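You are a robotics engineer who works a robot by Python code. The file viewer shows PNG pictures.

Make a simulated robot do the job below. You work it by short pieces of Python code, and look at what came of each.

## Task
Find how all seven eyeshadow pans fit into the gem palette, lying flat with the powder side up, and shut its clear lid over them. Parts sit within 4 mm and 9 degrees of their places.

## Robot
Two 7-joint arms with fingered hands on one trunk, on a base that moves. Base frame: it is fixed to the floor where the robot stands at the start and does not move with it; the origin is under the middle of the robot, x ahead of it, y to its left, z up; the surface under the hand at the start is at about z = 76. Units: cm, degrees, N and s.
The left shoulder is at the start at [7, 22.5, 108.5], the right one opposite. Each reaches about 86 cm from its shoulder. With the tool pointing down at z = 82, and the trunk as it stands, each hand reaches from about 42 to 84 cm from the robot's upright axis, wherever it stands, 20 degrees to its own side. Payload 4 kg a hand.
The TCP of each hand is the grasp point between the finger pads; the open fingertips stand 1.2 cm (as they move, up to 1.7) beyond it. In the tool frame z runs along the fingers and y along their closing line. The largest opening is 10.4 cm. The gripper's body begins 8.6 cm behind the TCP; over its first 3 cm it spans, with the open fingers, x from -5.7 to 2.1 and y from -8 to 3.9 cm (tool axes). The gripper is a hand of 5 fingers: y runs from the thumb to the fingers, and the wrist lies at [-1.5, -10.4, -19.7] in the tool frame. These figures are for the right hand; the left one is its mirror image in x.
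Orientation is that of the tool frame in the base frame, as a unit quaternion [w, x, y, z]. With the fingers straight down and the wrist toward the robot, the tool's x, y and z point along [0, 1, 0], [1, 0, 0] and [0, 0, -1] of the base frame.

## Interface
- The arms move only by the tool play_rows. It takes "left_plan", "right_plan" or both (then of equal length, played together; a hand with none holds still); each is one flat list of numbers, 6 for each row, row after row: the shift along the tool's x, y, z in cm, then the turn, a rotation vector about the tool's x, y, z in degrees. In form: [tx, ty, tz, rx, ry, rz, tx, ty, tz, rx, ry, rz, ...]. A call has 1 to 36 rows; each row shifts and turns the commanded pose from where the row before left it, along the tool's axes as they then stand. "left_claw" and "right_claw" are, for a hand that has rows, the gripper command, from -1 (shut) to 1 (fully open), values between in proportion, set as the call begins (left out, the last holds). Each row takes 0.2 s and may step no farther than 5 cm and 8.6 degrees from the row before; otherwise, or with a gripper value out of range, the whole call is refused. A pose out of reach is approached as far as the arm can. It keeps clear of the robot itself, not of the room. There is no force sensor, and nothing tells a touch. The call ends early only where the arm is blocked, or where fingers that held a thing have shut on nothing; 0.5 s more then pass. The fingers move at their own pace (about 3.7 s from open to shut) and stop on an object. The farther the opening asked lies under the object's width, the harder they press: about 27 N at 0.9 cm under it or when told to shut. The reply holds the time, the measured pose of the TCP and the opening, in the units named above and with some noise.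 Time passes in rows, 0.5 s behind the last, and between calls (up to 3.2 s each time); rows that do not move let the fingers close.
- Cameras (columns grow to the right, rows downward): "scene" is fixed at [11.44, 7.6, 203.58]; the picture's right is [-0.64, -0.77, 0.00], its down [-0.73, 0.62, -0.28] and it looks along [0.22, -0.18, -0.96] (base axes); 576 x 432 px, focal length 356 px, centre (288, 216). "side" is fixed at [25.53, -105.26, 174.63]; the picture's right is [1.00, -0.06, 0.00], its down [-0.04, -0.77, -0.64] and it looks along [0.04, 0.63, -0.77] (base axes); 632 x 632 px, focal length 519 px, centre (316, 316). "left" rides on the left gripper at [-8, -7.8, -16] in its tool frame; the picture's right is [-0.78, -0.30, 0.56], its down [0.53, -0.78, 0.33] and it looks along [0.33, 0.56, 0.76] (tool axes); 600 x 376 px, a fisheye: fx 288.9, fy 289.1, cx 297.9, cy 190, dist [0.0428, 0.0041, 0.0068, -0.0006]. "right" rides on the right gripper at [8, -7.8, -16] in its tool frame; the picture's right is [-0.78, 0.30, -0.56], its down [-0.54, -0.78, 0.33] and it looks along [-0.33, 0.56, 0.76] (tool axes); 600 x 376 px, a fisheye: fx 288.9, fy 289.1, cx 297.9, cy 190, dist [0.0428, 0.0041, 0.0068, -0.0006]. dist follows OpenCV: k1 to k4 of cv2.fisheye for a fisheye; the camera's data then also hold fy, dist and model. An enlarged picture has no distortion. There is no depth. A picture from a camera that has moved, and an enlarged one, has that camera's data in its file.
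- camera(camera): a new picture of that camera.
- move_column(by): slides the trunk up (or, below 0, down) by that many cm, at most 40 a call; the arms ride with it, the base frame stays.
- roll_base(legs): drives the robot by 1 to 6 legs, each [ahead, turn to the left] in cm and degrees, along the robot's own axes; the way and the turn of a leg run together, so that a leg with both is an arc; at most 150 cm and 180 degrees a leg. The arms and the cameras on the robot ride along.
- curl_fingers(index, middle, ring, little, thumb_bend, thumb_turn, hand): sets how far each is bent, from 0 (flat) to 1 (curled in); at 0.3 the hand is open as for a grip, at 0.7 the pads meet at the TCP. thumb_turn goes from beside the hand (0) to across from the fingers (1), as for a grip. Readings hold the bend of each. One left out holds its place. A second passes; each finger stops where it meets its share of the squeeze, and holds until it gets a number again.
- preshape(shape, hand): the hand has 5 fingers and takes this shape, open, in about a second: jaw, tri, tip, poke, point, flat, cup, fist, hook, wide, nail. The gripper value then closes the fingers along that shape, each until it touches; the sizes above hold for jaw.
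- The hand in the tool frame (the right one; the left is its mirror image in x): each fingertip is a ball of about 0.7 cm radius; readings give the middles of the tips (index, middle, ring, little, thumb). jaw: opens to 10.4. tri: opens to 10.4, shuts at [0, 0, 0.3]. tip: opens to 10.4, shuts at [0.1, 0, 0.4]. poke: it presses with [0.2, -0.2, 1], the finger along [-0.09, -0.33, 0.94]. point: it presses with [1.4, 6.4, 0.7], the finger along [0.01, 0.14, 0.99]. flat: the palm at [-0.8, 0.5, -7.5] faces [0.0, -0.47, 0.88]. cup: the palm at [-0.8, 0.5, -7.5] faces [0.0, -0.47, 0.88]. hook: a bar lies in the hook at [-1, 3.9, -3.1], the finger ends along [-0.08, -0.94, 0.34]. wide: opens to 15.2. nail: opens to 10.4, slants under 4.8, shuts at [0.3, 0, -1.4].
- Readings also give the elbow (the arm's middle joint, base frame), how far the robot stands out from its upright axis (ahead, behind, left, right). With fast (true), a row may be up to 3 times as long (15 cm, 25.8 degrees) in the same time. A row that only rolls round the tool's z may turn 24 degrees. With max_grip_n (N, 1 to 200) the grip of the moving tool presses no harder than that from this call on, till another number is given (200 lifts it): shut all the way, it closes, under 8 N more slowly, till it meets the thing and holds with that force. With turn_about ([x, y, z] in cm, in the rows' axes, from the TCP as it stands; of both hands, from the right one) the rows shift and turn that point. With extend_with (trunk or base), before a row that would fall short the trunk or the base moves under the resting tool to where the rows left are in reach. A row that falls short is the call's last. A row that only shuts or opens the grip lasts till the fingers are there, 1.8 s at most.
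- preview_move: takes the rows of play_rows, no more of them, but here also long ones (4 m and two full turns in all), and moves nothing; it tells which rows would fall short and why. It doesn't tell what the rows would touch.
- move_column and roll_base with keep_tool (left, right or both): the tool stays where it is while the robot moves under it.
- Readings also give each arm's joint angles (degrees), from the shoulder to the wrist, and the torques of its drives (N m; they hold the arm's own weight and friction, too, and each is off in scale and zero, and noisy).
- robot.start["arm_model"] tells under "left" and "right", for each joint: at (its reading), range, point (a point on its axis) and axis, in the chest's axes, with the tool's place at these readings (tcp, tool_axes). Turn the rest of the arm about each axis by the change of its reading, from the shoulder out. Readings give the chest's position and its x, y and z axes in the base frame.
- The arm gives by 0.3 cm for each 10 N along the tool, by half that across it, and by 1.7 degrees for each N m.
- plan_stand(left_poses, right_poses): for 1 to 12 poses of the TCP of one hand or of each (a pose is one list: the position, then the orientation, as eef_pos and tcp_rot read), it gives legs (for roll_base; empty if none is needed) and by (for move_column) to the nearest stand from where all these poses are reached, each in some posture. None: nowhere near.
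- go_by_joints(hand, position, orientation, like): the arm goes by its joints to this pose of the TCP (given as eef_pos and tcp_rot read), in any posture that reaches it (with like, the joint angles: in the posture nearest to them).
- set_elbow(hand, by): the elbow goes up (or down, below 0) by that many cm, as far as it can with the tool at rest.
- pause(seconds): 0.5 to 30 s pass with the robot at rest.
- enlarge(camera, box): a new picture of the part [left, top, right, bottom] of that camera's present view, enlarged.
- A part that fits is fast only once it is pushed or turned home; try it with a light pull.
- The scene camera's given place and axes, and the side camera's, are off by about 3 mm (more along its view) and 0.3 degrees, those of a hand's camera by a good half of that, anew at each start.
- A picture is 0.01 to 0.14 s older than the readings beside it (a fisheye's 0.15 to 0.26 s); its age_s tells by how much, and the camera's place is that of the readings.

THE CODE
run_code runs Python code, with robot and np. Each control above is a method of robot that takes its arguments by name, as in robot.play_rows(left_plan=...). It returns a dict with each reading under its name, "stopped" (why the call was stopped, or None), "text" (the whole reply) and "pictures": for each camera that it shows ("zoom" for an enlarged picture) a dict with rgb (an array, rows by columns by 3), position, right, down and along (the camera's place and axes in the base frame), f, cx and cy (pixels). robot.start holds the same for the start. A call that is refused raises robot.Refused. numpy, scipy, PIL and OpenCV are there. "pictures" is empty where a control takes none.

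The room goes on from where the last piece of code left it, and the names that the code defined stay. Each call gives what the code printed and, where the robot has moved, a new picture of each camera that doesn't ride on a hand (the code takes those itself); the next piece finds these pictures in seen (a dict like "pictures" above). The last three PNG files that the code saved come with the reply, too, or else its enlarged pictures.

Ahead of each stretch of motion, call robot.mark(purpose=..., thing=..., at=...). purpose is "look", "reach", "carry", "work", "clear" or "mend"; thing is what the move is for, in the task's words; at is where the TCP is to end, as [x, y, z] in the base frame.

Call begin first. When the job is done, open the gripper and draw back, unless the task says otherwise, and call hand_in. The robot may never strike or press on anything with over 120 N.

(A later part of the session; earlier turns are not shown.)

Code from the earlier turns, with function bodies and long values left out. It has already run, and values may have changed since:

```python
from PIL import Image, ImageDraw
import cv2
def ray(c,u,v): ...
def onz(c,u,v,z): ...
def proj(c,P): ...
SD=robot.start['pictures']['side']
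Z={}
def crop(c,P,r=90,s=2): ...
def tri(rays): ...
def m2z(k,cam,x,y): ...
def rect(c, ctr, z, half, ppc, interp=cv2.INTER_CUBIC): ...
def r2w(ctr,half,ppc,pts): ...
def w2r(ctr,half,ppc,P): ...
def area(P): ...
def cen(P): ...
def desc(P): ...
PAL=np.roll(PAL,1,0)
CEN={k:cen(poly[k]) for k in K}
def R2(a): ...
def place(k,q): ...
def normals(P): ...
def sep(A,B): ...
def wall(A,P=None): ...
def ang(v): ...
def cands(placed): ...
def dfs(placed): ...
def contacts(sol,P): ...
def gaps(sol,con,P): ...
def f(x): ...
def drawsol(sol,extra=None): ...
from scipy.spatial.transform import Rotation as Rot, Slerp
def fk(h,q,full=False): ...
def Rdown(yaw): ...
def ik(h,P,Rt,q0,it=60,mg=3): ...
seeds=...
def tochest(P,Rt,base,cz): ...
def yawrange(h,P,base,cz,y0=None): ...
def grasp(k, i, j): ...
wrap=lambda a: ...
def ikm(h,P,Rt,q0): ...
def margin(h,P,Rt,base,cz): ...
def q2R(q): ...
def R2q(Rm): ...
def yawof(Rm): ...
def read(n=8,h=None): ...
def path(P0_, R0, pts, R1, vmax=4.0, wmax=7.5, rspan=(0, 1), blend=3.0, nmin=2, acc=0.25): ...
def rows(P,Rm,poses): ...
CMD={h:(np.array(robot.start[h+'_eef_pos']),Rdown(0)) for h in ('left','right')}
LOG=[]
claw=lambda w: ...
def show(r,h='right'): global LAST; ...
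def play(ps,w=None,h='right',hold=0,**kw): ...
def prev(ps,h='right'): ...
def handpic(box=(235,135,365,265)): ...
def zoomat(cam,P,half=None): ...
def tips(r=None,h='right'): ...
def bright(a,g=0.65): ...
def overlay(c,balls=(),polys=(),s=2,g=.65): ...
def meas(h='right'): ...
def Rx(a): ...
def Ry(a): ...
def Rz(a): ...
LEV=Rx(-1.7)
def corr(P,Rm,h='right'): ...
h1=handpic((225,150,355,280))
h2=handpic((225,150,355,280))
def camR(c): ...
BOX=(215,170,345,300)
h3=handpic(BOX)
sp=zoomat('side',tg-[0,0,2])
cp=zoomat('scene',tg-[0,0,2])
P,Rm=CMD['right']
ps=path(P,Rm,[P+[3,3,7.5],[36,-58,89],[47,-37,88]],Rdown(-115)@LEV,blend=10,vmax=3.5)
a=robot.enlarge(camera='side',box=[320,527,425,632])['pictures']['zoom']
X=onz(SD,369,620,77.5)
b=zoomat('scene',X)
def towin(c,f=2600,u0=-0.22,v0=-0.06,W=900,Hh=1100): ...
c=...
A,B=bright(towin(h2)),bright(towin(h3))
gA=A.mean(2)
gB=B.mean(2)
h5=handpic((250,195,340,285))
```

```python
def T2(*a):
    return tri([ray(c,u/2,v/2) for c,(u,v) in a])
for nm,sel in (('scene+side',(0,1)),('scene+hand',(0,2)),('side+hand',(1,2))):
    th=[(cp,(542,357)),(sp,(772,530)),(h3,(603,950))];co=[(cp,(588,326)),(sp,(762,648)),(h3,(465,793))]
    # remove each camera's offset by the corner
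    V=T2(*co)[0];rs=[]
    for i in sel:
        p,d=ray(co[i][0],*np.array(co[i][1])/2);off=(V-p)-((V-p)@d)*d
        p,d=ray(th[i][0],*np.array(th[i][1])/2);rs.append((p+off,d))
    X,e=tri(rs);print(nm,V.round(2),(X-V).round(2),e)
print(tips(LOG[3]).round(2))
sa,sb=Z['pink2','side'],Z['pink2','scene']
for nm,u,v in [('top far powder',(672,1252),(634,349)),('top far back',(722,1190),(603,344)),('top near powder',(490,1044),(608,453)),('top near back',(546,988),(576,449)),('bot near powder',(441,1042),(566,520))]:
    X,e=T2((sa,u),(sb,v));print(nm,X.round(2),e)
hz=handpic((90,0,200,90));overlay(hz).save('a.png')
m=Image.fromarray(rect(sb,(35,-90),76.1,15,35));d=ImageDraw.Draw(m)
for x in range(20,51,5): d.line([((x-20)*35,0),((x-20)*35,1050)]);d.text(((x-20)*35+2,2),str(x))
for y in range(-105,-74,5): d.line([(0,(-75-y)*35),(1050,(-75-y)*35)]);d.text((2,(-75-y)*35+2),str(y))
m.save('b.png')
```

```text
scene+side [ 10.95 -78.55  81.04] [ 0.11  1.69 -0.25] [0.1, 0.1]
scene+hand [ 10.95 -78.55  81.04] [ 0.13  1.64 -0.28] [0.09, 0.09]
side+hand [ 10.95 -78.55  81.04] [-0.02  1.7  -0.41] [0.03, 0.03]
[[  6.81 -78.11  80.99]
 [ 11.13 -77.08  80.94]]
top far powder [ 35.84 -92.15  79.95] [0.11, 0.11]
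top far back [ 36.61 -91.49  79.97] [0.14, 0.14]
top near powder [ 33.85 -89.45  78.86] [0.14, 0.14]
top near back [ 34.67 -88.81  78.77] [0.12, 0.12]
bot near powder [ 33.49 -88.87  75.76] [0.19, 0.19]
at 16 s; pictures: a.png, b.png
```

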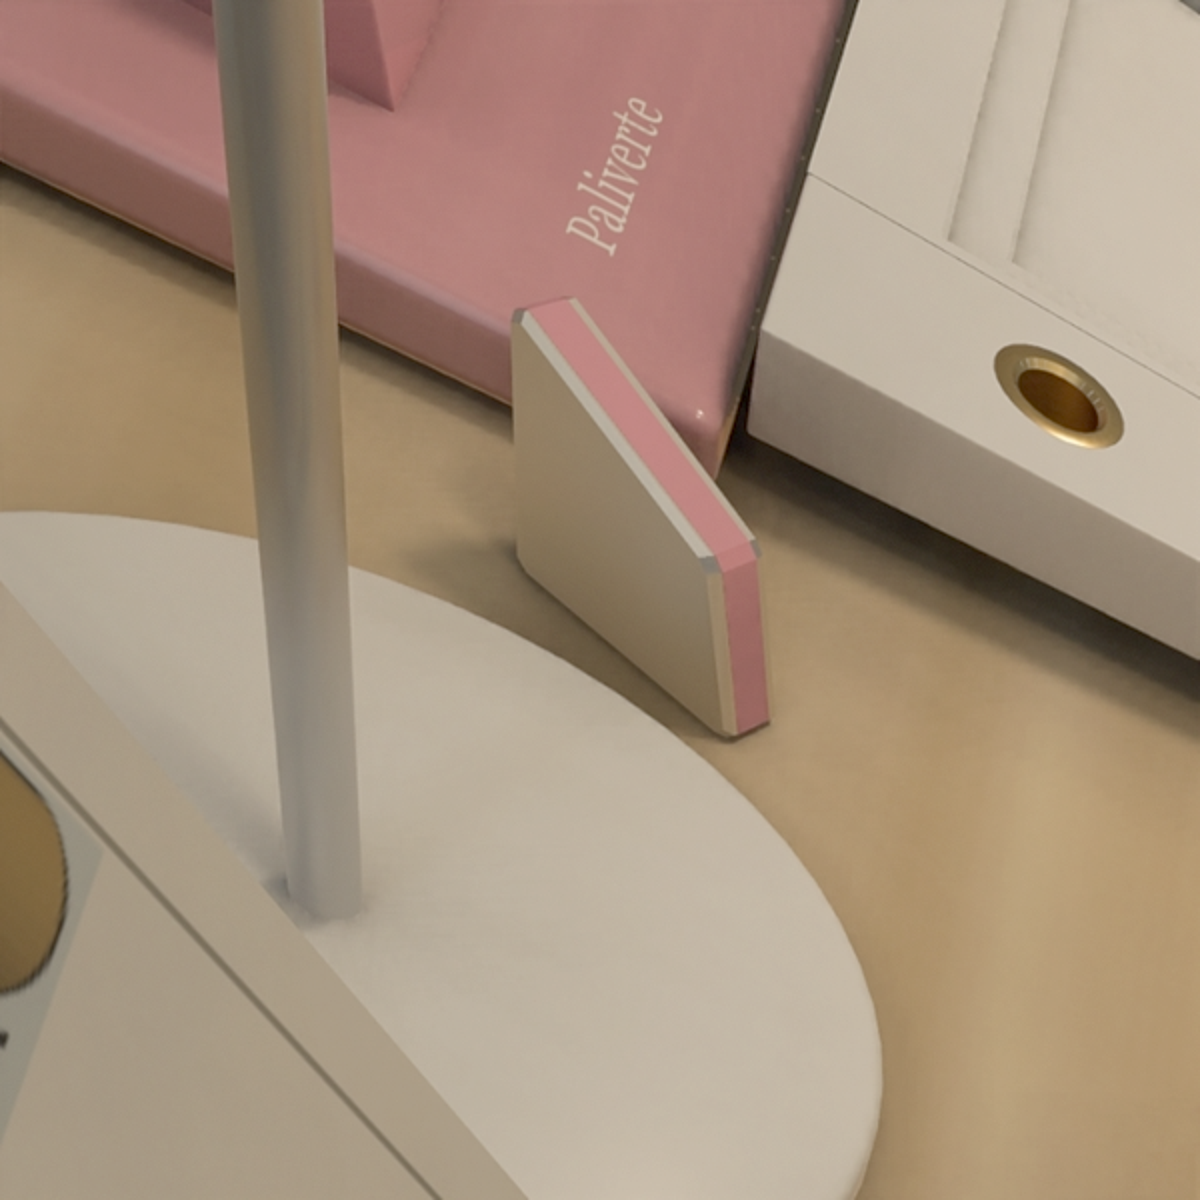

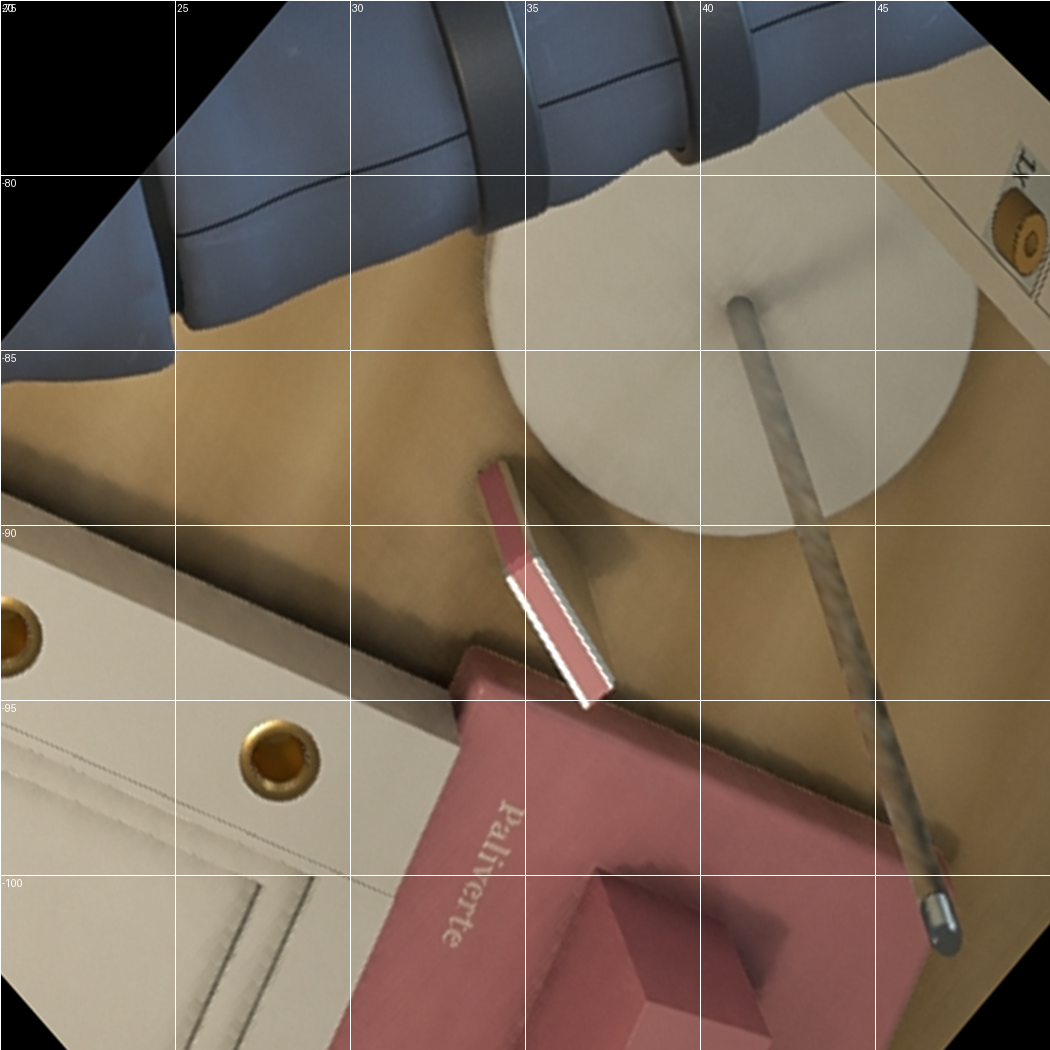

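```python
now=robot.camera(camera='side')['pictures']['side']
A=SD['rgb'][400:632,200:480];B=now['rgb'][400:632,200:480]
gA=A.mean(2);gB=B.mean(2)*gA.mean()/B.mean()
Image.fromarray(np.dstack([gA,gB,gB]).clip(0,255).astype(np.uint8)).resize((1120,928),Image.BICUBIC).save('a.png')
Pk=np.array([35.25,-90.5,78.2])
for base in [(0,0,-30),(5,-14,-70),(7,-19,-70),(9,-24,-70),(2,-25,-85),(0,-25,-50),(0,-20,-40),(-5,-25,-30),(0,-35,-90),(-4,-40,-70)]:
    o=[]
    for P,Rm in [(Pk,Rdown(36)),(Pk,Rdown(36)@Ry(-20)),([12,-72,78],Rdown(36)),([12,-72,78],Rdown(-60)),([*CEN['orange'],77],Rdown(-184))]:
        q,m=margin('right',P,Rm,base,108.5);o.append(round(m))
    ml=max(ikm('left',*tochest([*CEN['orange'],77],Rdown(-184),base,108.5),s)[1] for s in seeds[2:4])
    print(base,'n=%.0f'%(base[0]*.914-base[1]*.407),o,round(ml))
print(Rdown(36)@Ry(-20)@[0,0,-1])
robot.enlarge(camera='scene',box=[330,130,576,340]);
```

```text
(0, 0, -30) n=0 [-12, -8, 31, 42, 13] -23
(5, -14, -70) n=10 [-12, -8, 37, 38, 10] 18
(7, -19, -70) n=14 [-8, -4, 41, 26, 2] 29
(9, -24, -70) n=18 [-5, 0, 44, 16, 0] 35
(2, -25, -85) n=12 [-11, -7, 37, 35, -2] 46
(0, -25, -50) n=10 [-2, 42, 34, 9, 6] 13
(0, -20, -40) n=8 [-3, 39, 37, 10, 3] -5
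(-5, -25, -30) n=6 [21, 53, 26, 2, 13] -5
(0, -35, -90) n=14 [-9, -5, 32, 27, -6] 24
(-4, -40, -70) n=13 [-2, 14, 31, 16, 3] 31
[-0.2010344   0.27670011  0.93969262]
at 16 s; pictures: a.png
```

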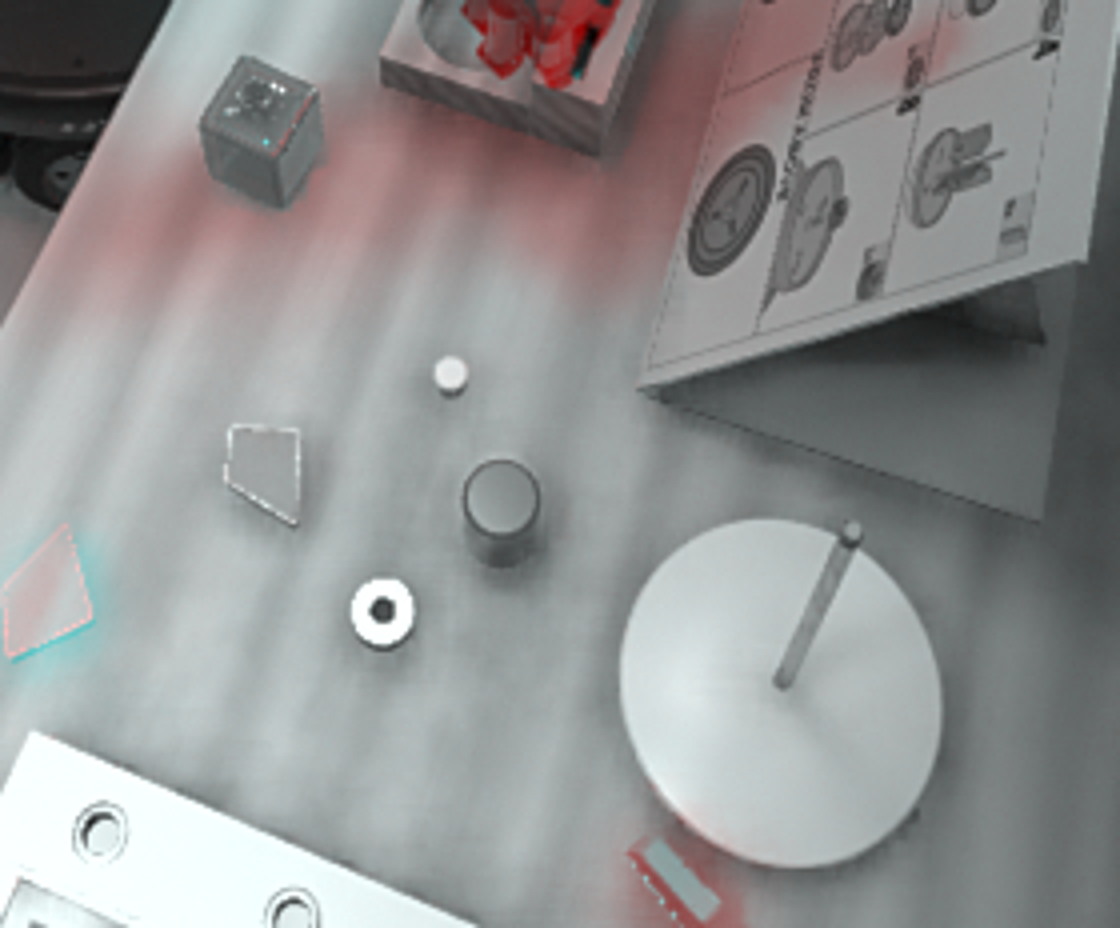

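```python
robot.mark(purpose='mend',thing='pink eyeshadow pan',at=[35.2,-90.4,78.3])
def roll(legs):
    r=robot.roll_base(legs=legs)
    global LAST;LAST=r
    for h in ('left','right'): CMD[h]=meas(h)
    show(r);return r
r=roll([[0,-105],[12,0],[16,60]])
print(r['text'][-400:])
def yawfun(y0,T0,y1,T1):
    sl=Slerp([0,1],Rot.from_matrix([T0,T1]));return lambda f:Rdown(y0+(y1-y0)*f)@sl(float(np.clip(f,0,1))).as_matrix()
def turnto(y1,T1=np.eye(3),near=None,h='right'):
    Rm=CMD[h][1];y0=yawof(Rm)
    if near is not None: y0=near+wrap(y0-near)
    return yawfun(y0,Rdown(y0).T@Rm,y1,T1)
Pk=np.array([35.2,-90.4,78.3])
P,Rm=CMD['right'];print(yawof(Rm))
ps=path(P,Rm,[[14,-86,91],Pk+[-2,1,9],Pk+[0,0,5]],turnto(36,Ry(-20),near=-180),blend=6,rspan=(0,.8),wmax=8.2,acc=.2)
prev(ps)
```

```text
t 24.3 stop None pos [-16.86 -92.08  88.98] err [0. 0. 0.] yaw 177.5 roterr [0. 0. 0.] w 0.0
  tips [0.24, 0.51, 0.37] [0.02, -0.63, 0.18] q [-12.1, 99.2, 4.1, 101.7, 77.2, -113.9, 147.5] tau [7.84, 13.11, 5.42, -0.52, -0.56, -0.69, -0.03] elbow [-30.44, -72.93, 113.46] base [0.64, -26.65, -44.6] chest [0.99, -26.67, 108.53]
1, 99.2, 4.1, 101.7, 77.2, -113.9, 147.5]
right_joint torques: [7.84, 13.11, 5.42, -0.52, -0.56, -0.69, -0.03]
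right_elbow: [-30.44, -72.93, 113.46]
trunk travel left (down, up): [-58.0, 36.0]
robot x, y, heading: [0.64, -26.65, -44.6]
stands out: [51.3, 27.0, 52.8, 63.1]
chest position: [0.99, -26.67, 108.53]
chest axes: [[0.711, -0.7032, 0.0002], [0.7032, 0.711, 0.0004], [-0.0004, -0.0001, 1.0]]
177.4855127009951
37 right hand would fall short: row 18, 19 (row 18: joint 1, 2, 5 at its end (1 is at the shoulder); short by 2.4 cm and 0.0 degrees; another posture of the arm reaches the last pose; with extend_with the robot looks for a place from which the rows are in reach)
at 24 s; pictures: scene, side
```

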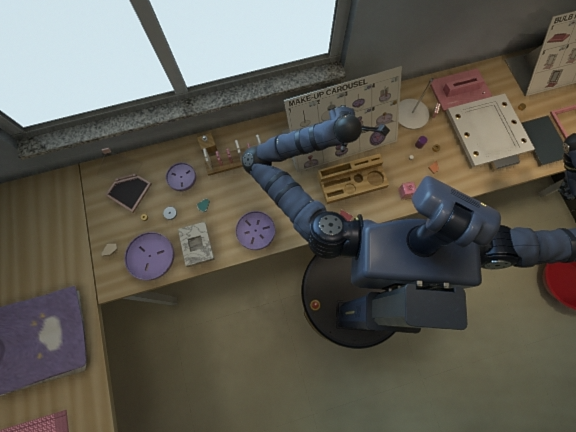

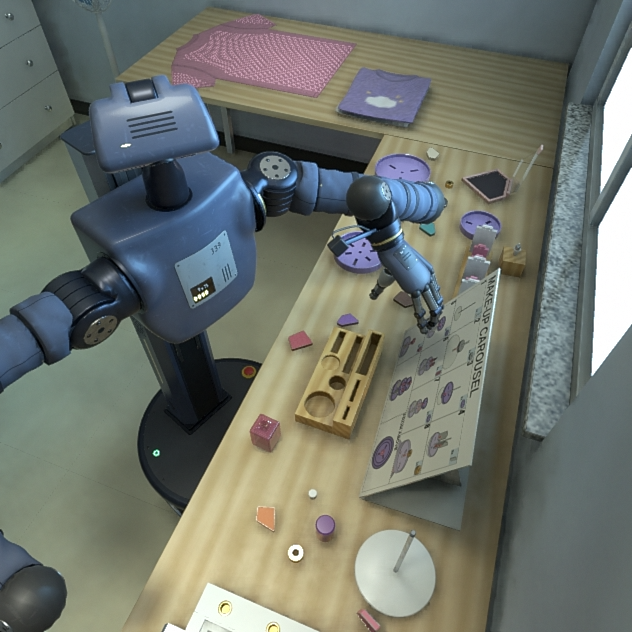

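```python
def chest():
    return np.array(LAST['chest position']),np.array(LAST['chest axes']).T
def ikw(P,Rm,q0,h='right'):
    c,Rc=chest();return ikm(h,Rc.T@(np.array(P)-c),Rc.T@Rm,q0)
def fkw(q,h='right'):
    c,Rc=chest();p,Rm,pts,_=fk(h,q,True);return c+Rc@p,Rc@Rm,c+pts@Rc.T
Pm=np.array([28,-89,89.]);Rk=Rdown(36)@Ry(-20)
q1,m=ikw(Pm,Rk,seeds[2]);print(q1.round(),m, ikw(Pk,Rk,q1))
q0=np.array(LAST['right_joint angles'])
for f in np.linspace(0,1,11):
    p,Rm,pts=fkw(q0+(q1-q0)*f);print(p.round(),(p+Rm@[8,-7.8,-16]).round(),pts[3].round(),pts[5].round())
```

```text
[ 70.  51. -60.  83.  96. -66. -62.] 48.83204092193749 (array([ 61.3159277 ,  33.71117692, -54.12351577,  62.04644645,
        86.93860627, -61.89692377, -73.57540286]), np.float64(53.10307622875146))
[-17. -92.  89.] [  -9. -100.  105.] [-31. -73. 113.] [ -6. -91. 108.]
[-15. -91.  86.] [  -7. -101.  101.] [-31. -72. 111.] [ -7. -92. 107.]
[-12. -90.  84.] [  -4. -100.   99.] [-32. -72. 108.] [ -8. -93. 106.]
[ -8. -89.  82.] [ -0. -97.  98.] [-31. -73. 105.] [ -8. -93. 104.]
[ -4. -88.  81.] [  3. -95.  98.] [-30. -73. 103.] [ -6. -94. 103.]
[ -0. -88.  81.] [  6. -91.  99.] [-28. -74. 101.] [ -4. -94. 102.]
[  5. -88.  81.] [  8. -88. 100.] [-25. -76. 100.] [ -0. -94. 102.]
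[ 10. -88.  81.] [  9. -85. 101.] [-22. -77.  99.] [  4. -94. 102.]
[ 16. -89.  83.] [ 11. -83. 101.] [-19. -78.  99.] [  8. -93. 103.]
[ 22. -89.  85.] [ 12. -83. 101.] [-15. -79. 100.] [ 12. -92. 105.]
[ 28. -89.  89.] [ 14. -83. 101.] [-12. -80. 102.] [ 16. -91. 108.]
at 24 s; pictures: none, as the robot has not moved
```

```python
def gojoints(P,Rm,like,h='right'):
    r=robot.go_by_joints(hand=h,position=[float(x) for x in P],orientation=R2q(Rm),like=[float(x) for x in like])
    CMD[h]=(np.array(P,float),Rm);show(r,h)
    if r['stopped']: print(r['text']);raise RuntimeError('stopped')
    return r
Pm=np.array([27,-89,93.]);q1,m=ikw(Pm,Rk,seeds[2])
gojoints(Pm,Rk,q1)
ps=path(Pm,Rk,[Pk+[-1,0.3,9],Pk+[0,0,4.5]],Rk,blend=5,vmax=3)
if prev(ps):
    play(ps,w=3.2)
    hp=handpic((200,160,350,310));sp=robot.enlarge(camera='side',box=[300,527,405,632])['pictures']['zoom'];cp=zoomat('scene',Pk+[0,0,2])
    overlay(hp,tips()).save('a.png');overlay(sp,tips(),s=1.5).save('b.png');overlay(cp,tips()).save('c.png')
```

```text
t 28.9 stop None pos [ 27.   -88.95  93.08] err [0.   0.05 0.08] yaw 36.1 roterr [0.01 0.35 0.09] w 0.0
  tips [0.24, 0.51, 0.37] [0.02, -0.63, 0.18] q [74.2, 52.2, -59.2, 84.1, 97.8, -70.5, -60.4] tau [15.22, 1.82, 6.62, 1.79, 0.24, 0.83, 0.04] elbow [-12.22, -80.08, 103.46] base [0.64, -26.65, -44.6] chest [1.04, -26.67, 108.51]
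7 every row is in reach
t 30.8 stop None pos [ 35.03 -90.43  82.88] err [-0.17 -0.03  0.08] yaw 36.1 roterr [ 0.02 -0.16  0.06] w 3.29
  tips [0.06, 2.57, 0.36] [0.02, -2.55, 0.33] q [68.5, 36.9, -61.3, 64.9, 92.5, -62.2, -69.9] tau [18.02, 1.22, 5.57, 2.2, 0.35, 0.74, -0.04] elbow [-4.31, -78.89, 99.25] base [0.64, -26.65, -44.6] chest [1.04, -26.67, 108.52]
at 31 s; pictures: scene, side, a.png, b.png, c.png
```

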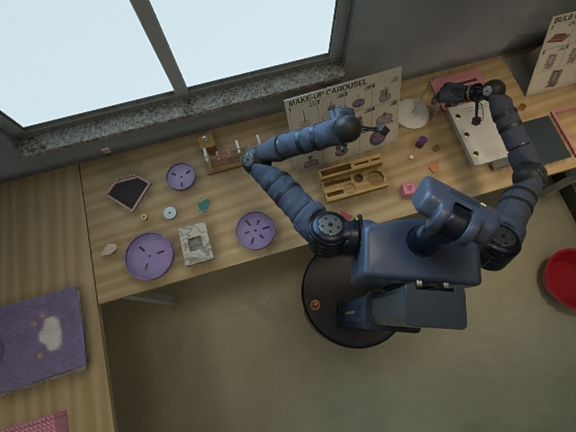

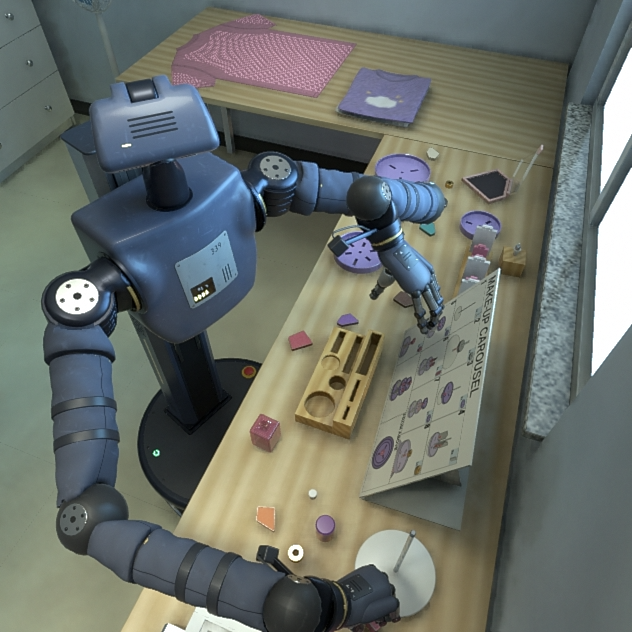

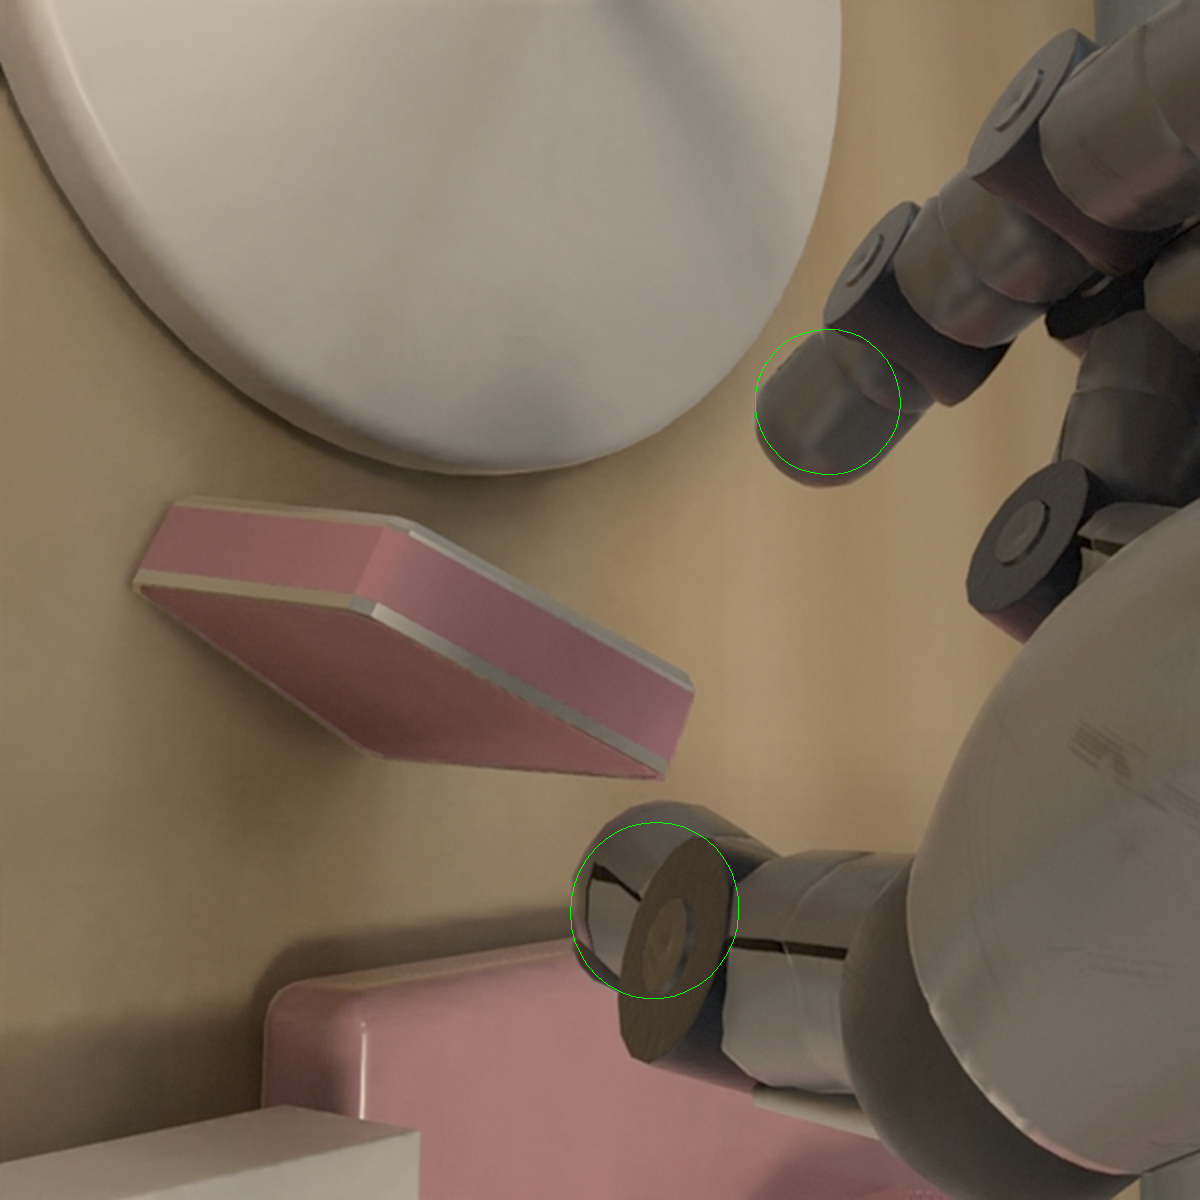

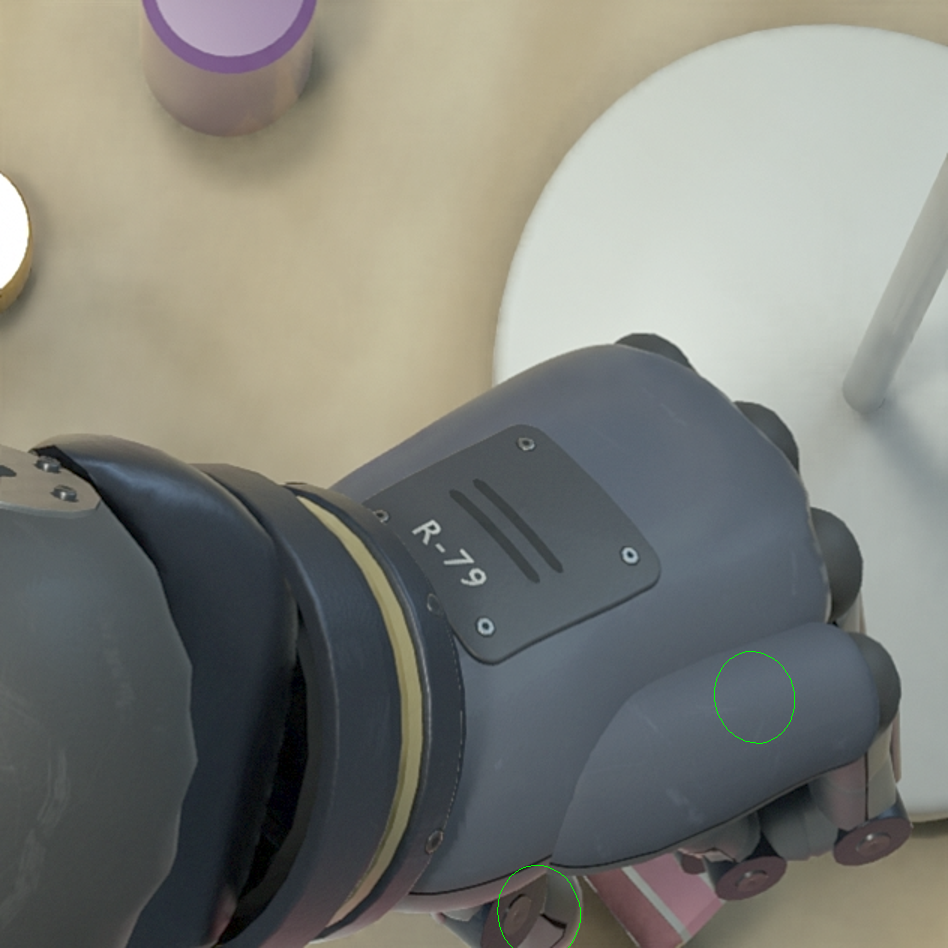

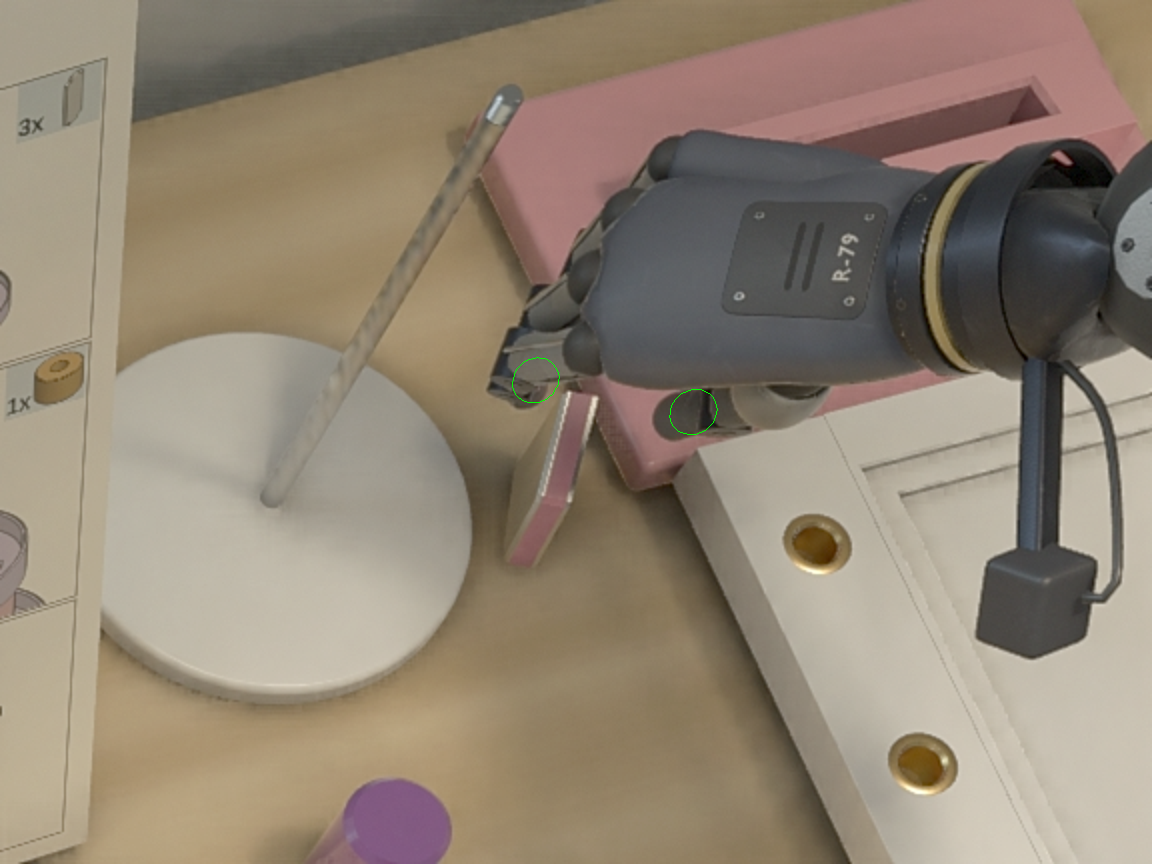

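```python
e=np.array([np.cos(np.radians(36)),np.sin(np.radians(36)),0])
for uv,z in [((135,583),75.95),((380,757),75.95),((663,779),80.05),((360,610),78.85)]:
    X=onz(hp,uv[0]/2,uv[1]/2,z);print(X.round(2),round((X-Pk)@e,2))
off=np.mean([(onz(hp,uv[0]/2,uv[1]/2,z)-Pk)@e for uv,z in [((135,583),75.95),((380,757),75.95),((663,779),80.05),((360,610),78.85)]])+.5
print(off)
if abs(off)<.6:
    Pg=Pk+e*off+[0,0,.25]
    play(path(*CMD['right'],[Pg],Rk,vmax=1.2),w=2.4)
    h1=handpic(BOX)
    play([CMD['right']],w=0.6,hold=1)
    h2=handpic(BOX);cp=zoomat('scene',Pk+[0,0,2]);print(LAST['right_bend'])
    overlay(h1,tips(LOG[-2])).save('a.png');overlay(h2,tips()).save('b.png');overlay(cp,tips()).save('c.png')
```

```text
[ 33.68 -89.17  75.95] -0.51
[ 35.98 -92.25  75.95] -0.46
[ 36.06 -92.44  80.05] -0.5
[ 33.99 -89.67  78.85] -0.55
-0.0027244941245860854
t 32.1 stop None pos [ 35.26 -90.42  78.53] err [ 0.06 -0.02 -0.02] yaw 36.1 roterr [ 0.02 -0.16  0.06] w 2.24
  tips [0.03, 2.13, 0.55] [-0.02, -1.96, 0.26] q [65.3, 35.8, -62.6, 62.4, 93.1, -58.2, -73.4] tau [17.84, 2.49, 5.83, 3.02, 0.53, 0.57, -0.04] elbow [-3.98, -78.31, 97.8] base [0.64, -26.65, -44.6] chest [1.06, -26.68, 108.57]
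t 33.4 stop None pos [ 35.23 -90.45  78.51] err [ 0.03 -0.05 -0.04] yaw 36.1 roterr [-0.05 -0.    0.14] w 0.83
  tips [0.17, 1.11, 0.44] [-0.02, -1.08, 0.33] q [65.3, 35.9, -62.6, 62.4, 93.1, -58.2, -73.4] tau [18.13, 1.38, 5.71, 2.63, 0.49, 0.65, -0.01] elbow [-4.16, -78.2, 97.72] base [0.64, -26.65, -44.6] chest [1.06, -26.69, 108.57]
[0.66, 0.95, 0.97, 0.98, 0.67, 1.0]
at 33 s; pictures: scene, side, a.png, b.png, c.png
```

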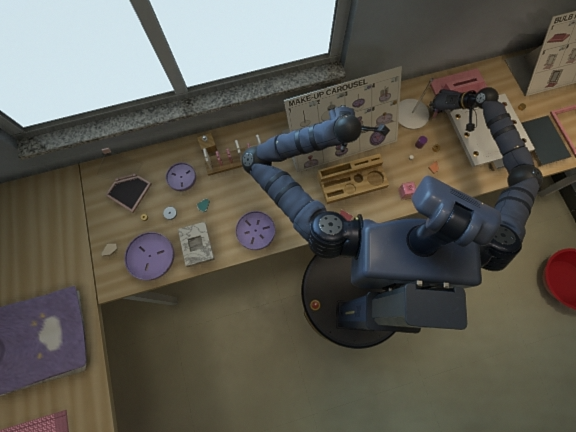

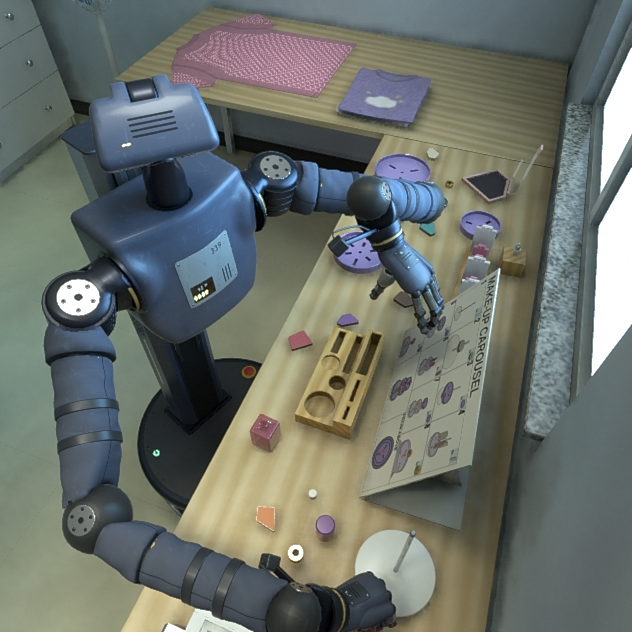

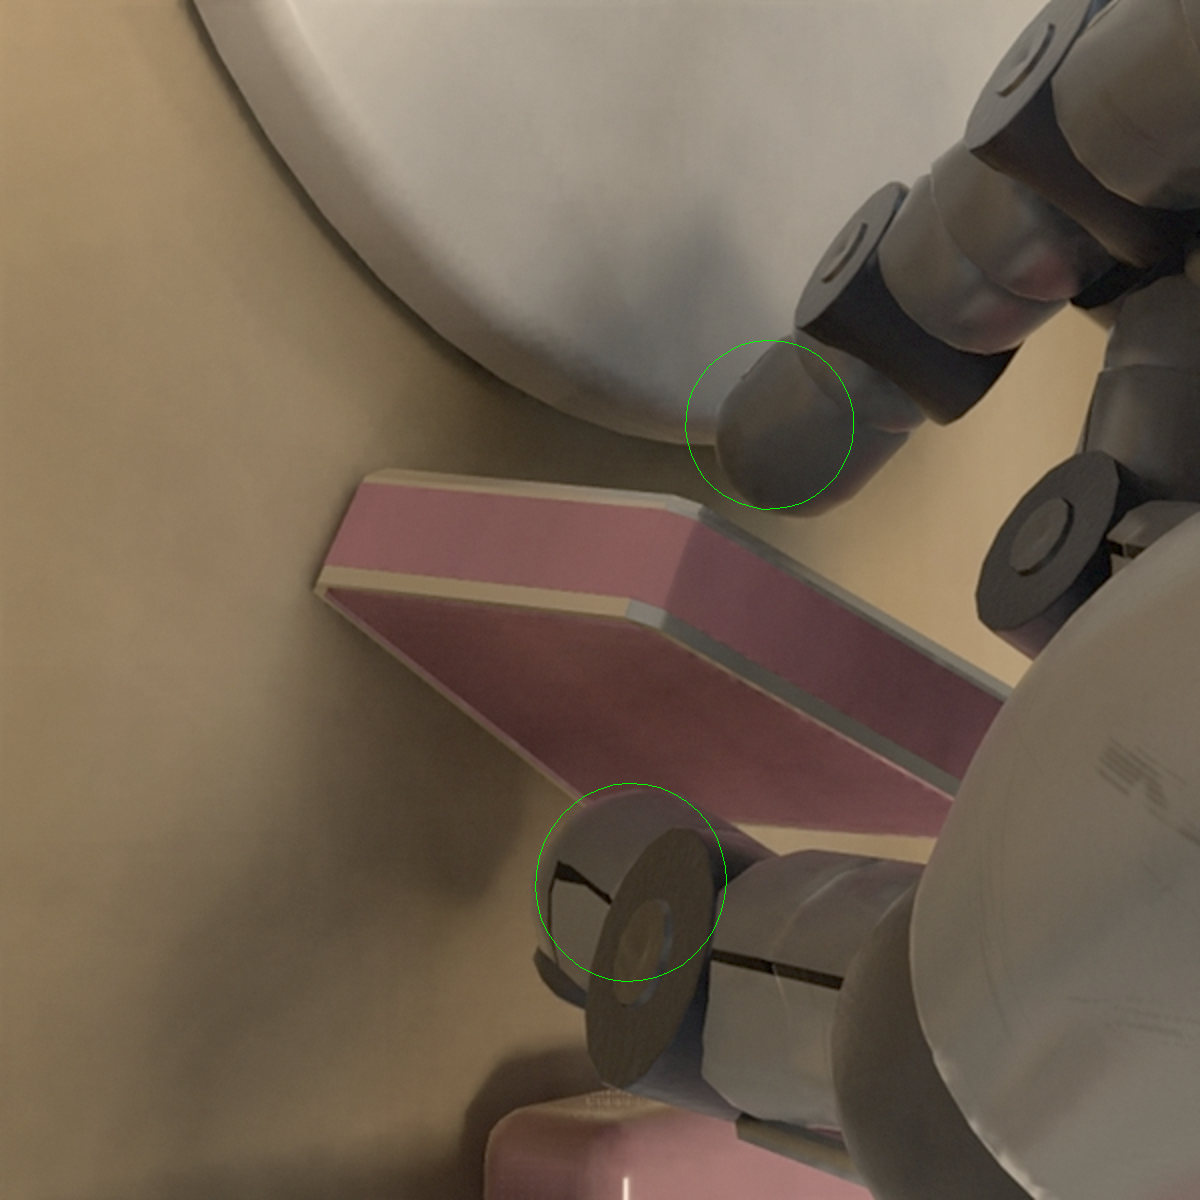

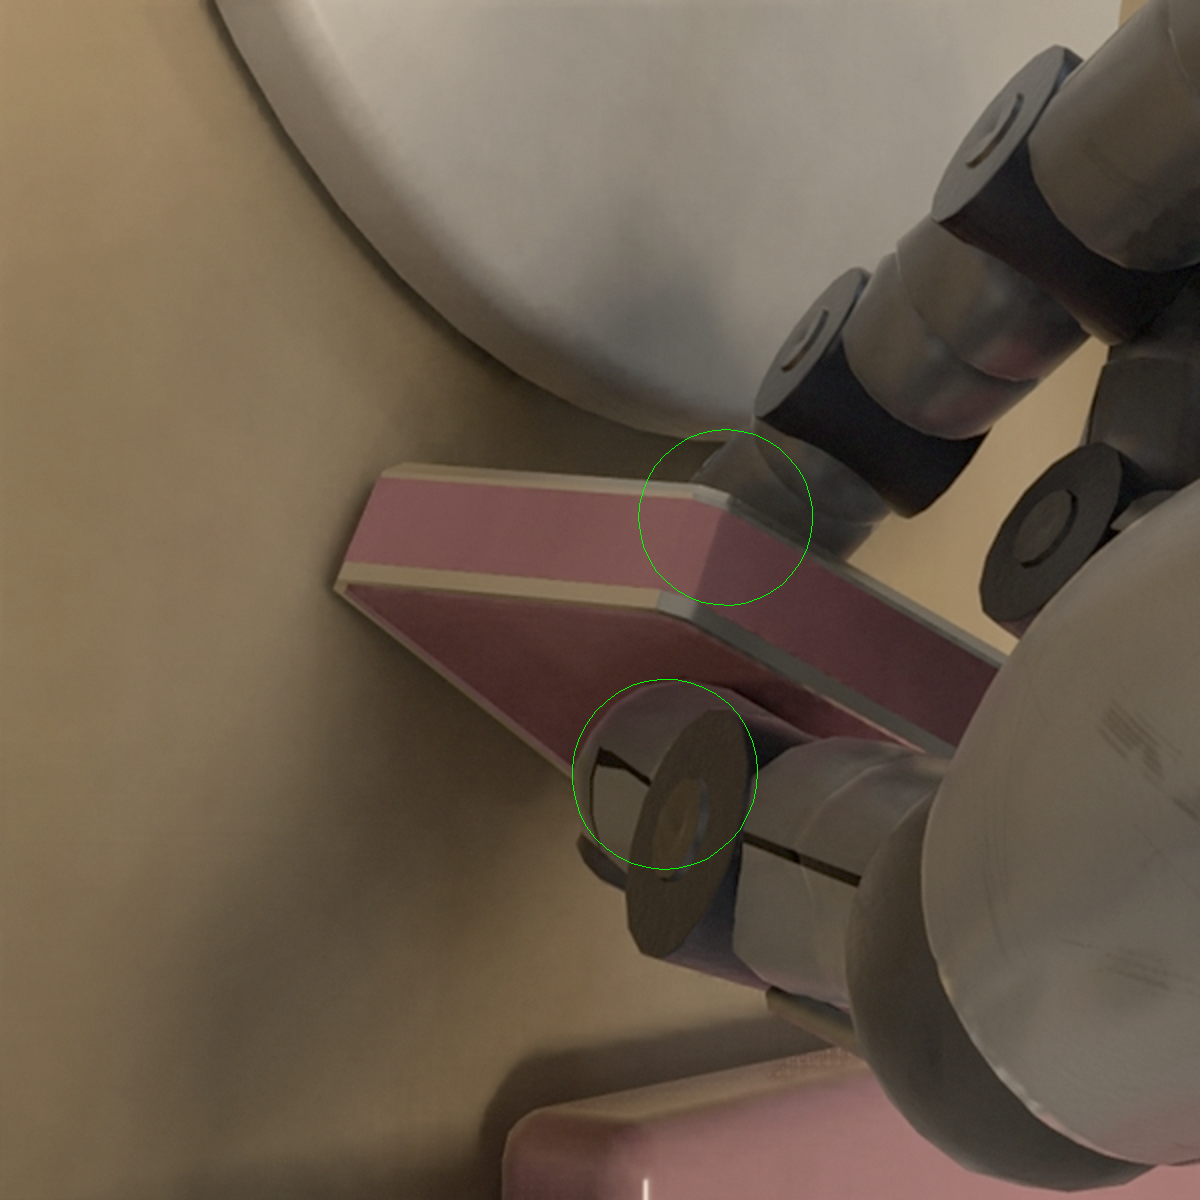

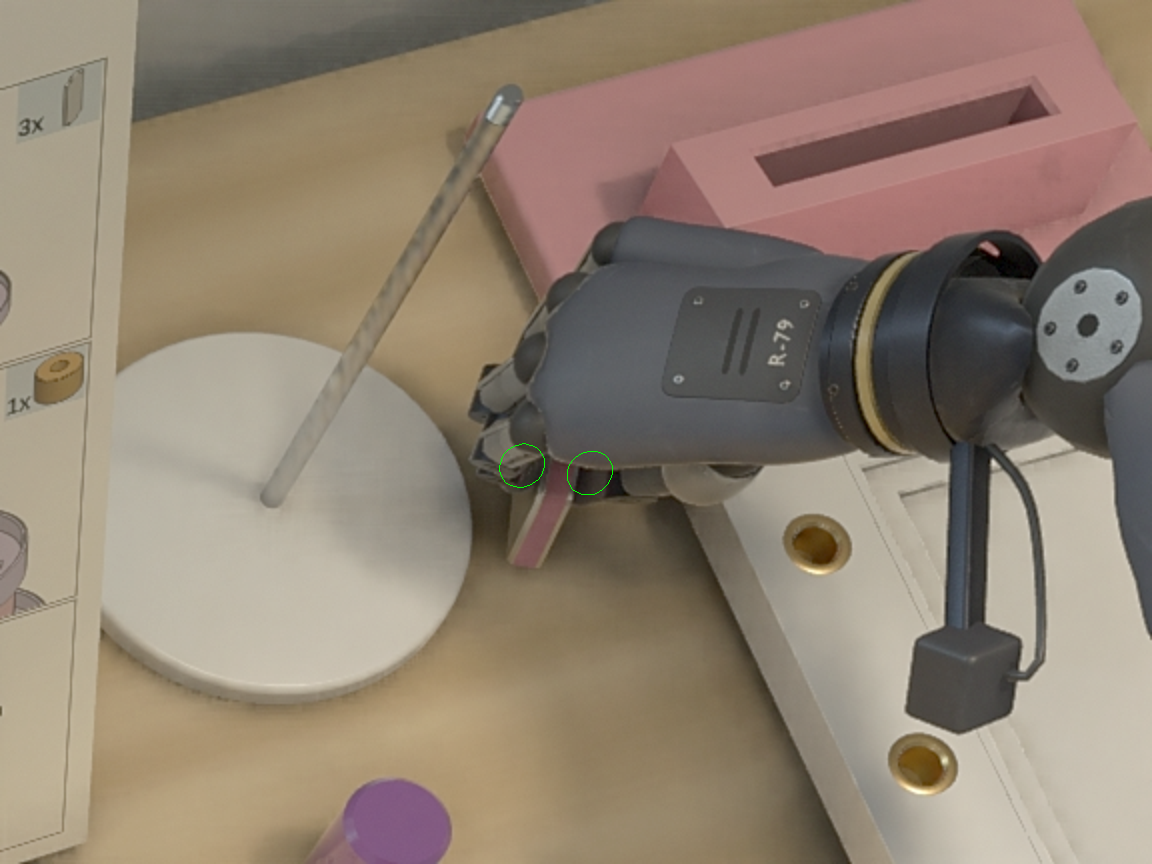

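```python
robot.mark(purpose='mend',thing='pink eyeshadow pan',at=[82,38,78])
P,Rm=CMD['right']
ps=path(P,Rm,[P+[0,0,7],[26,-86,87],[16,-79,88]],turnto(-30,Ry(-20)),blend=5,vmax=2.2,wmax=6,rspan=(.2,1))
if prev(ps):
    play(ps);h3=handpic(BOX)
    A,B=bright(towin(h2)),bright(towin(h3));Image.fromarray(np.hstack([A,B])).save('a.png')
```

```text
19 every row is in reach
t 37.7 stop None pos [ 16.05 -79.02  87.89] err [ 0.05 -0.02 -0.11] yaw -29.9 roterr [-0.16  0.27  0.08] w 0.79
  tips [0.17, 1.11, 0.44] [-0.01, -1.12, 0.33] q [65.7, 64.4, -65.9, 133.4, 43.9, -87.3, 42.6] tau [11.0, 3.08, 5.68, 1.2, -0.82, 0.24, -0.02] elbow [-19.75, -78.68, 102.55] base [0.64, -26.65, -44.6] chest [1.01, -26.81, 108.4]
at 38 s; pictures: scene, side, a.png
```

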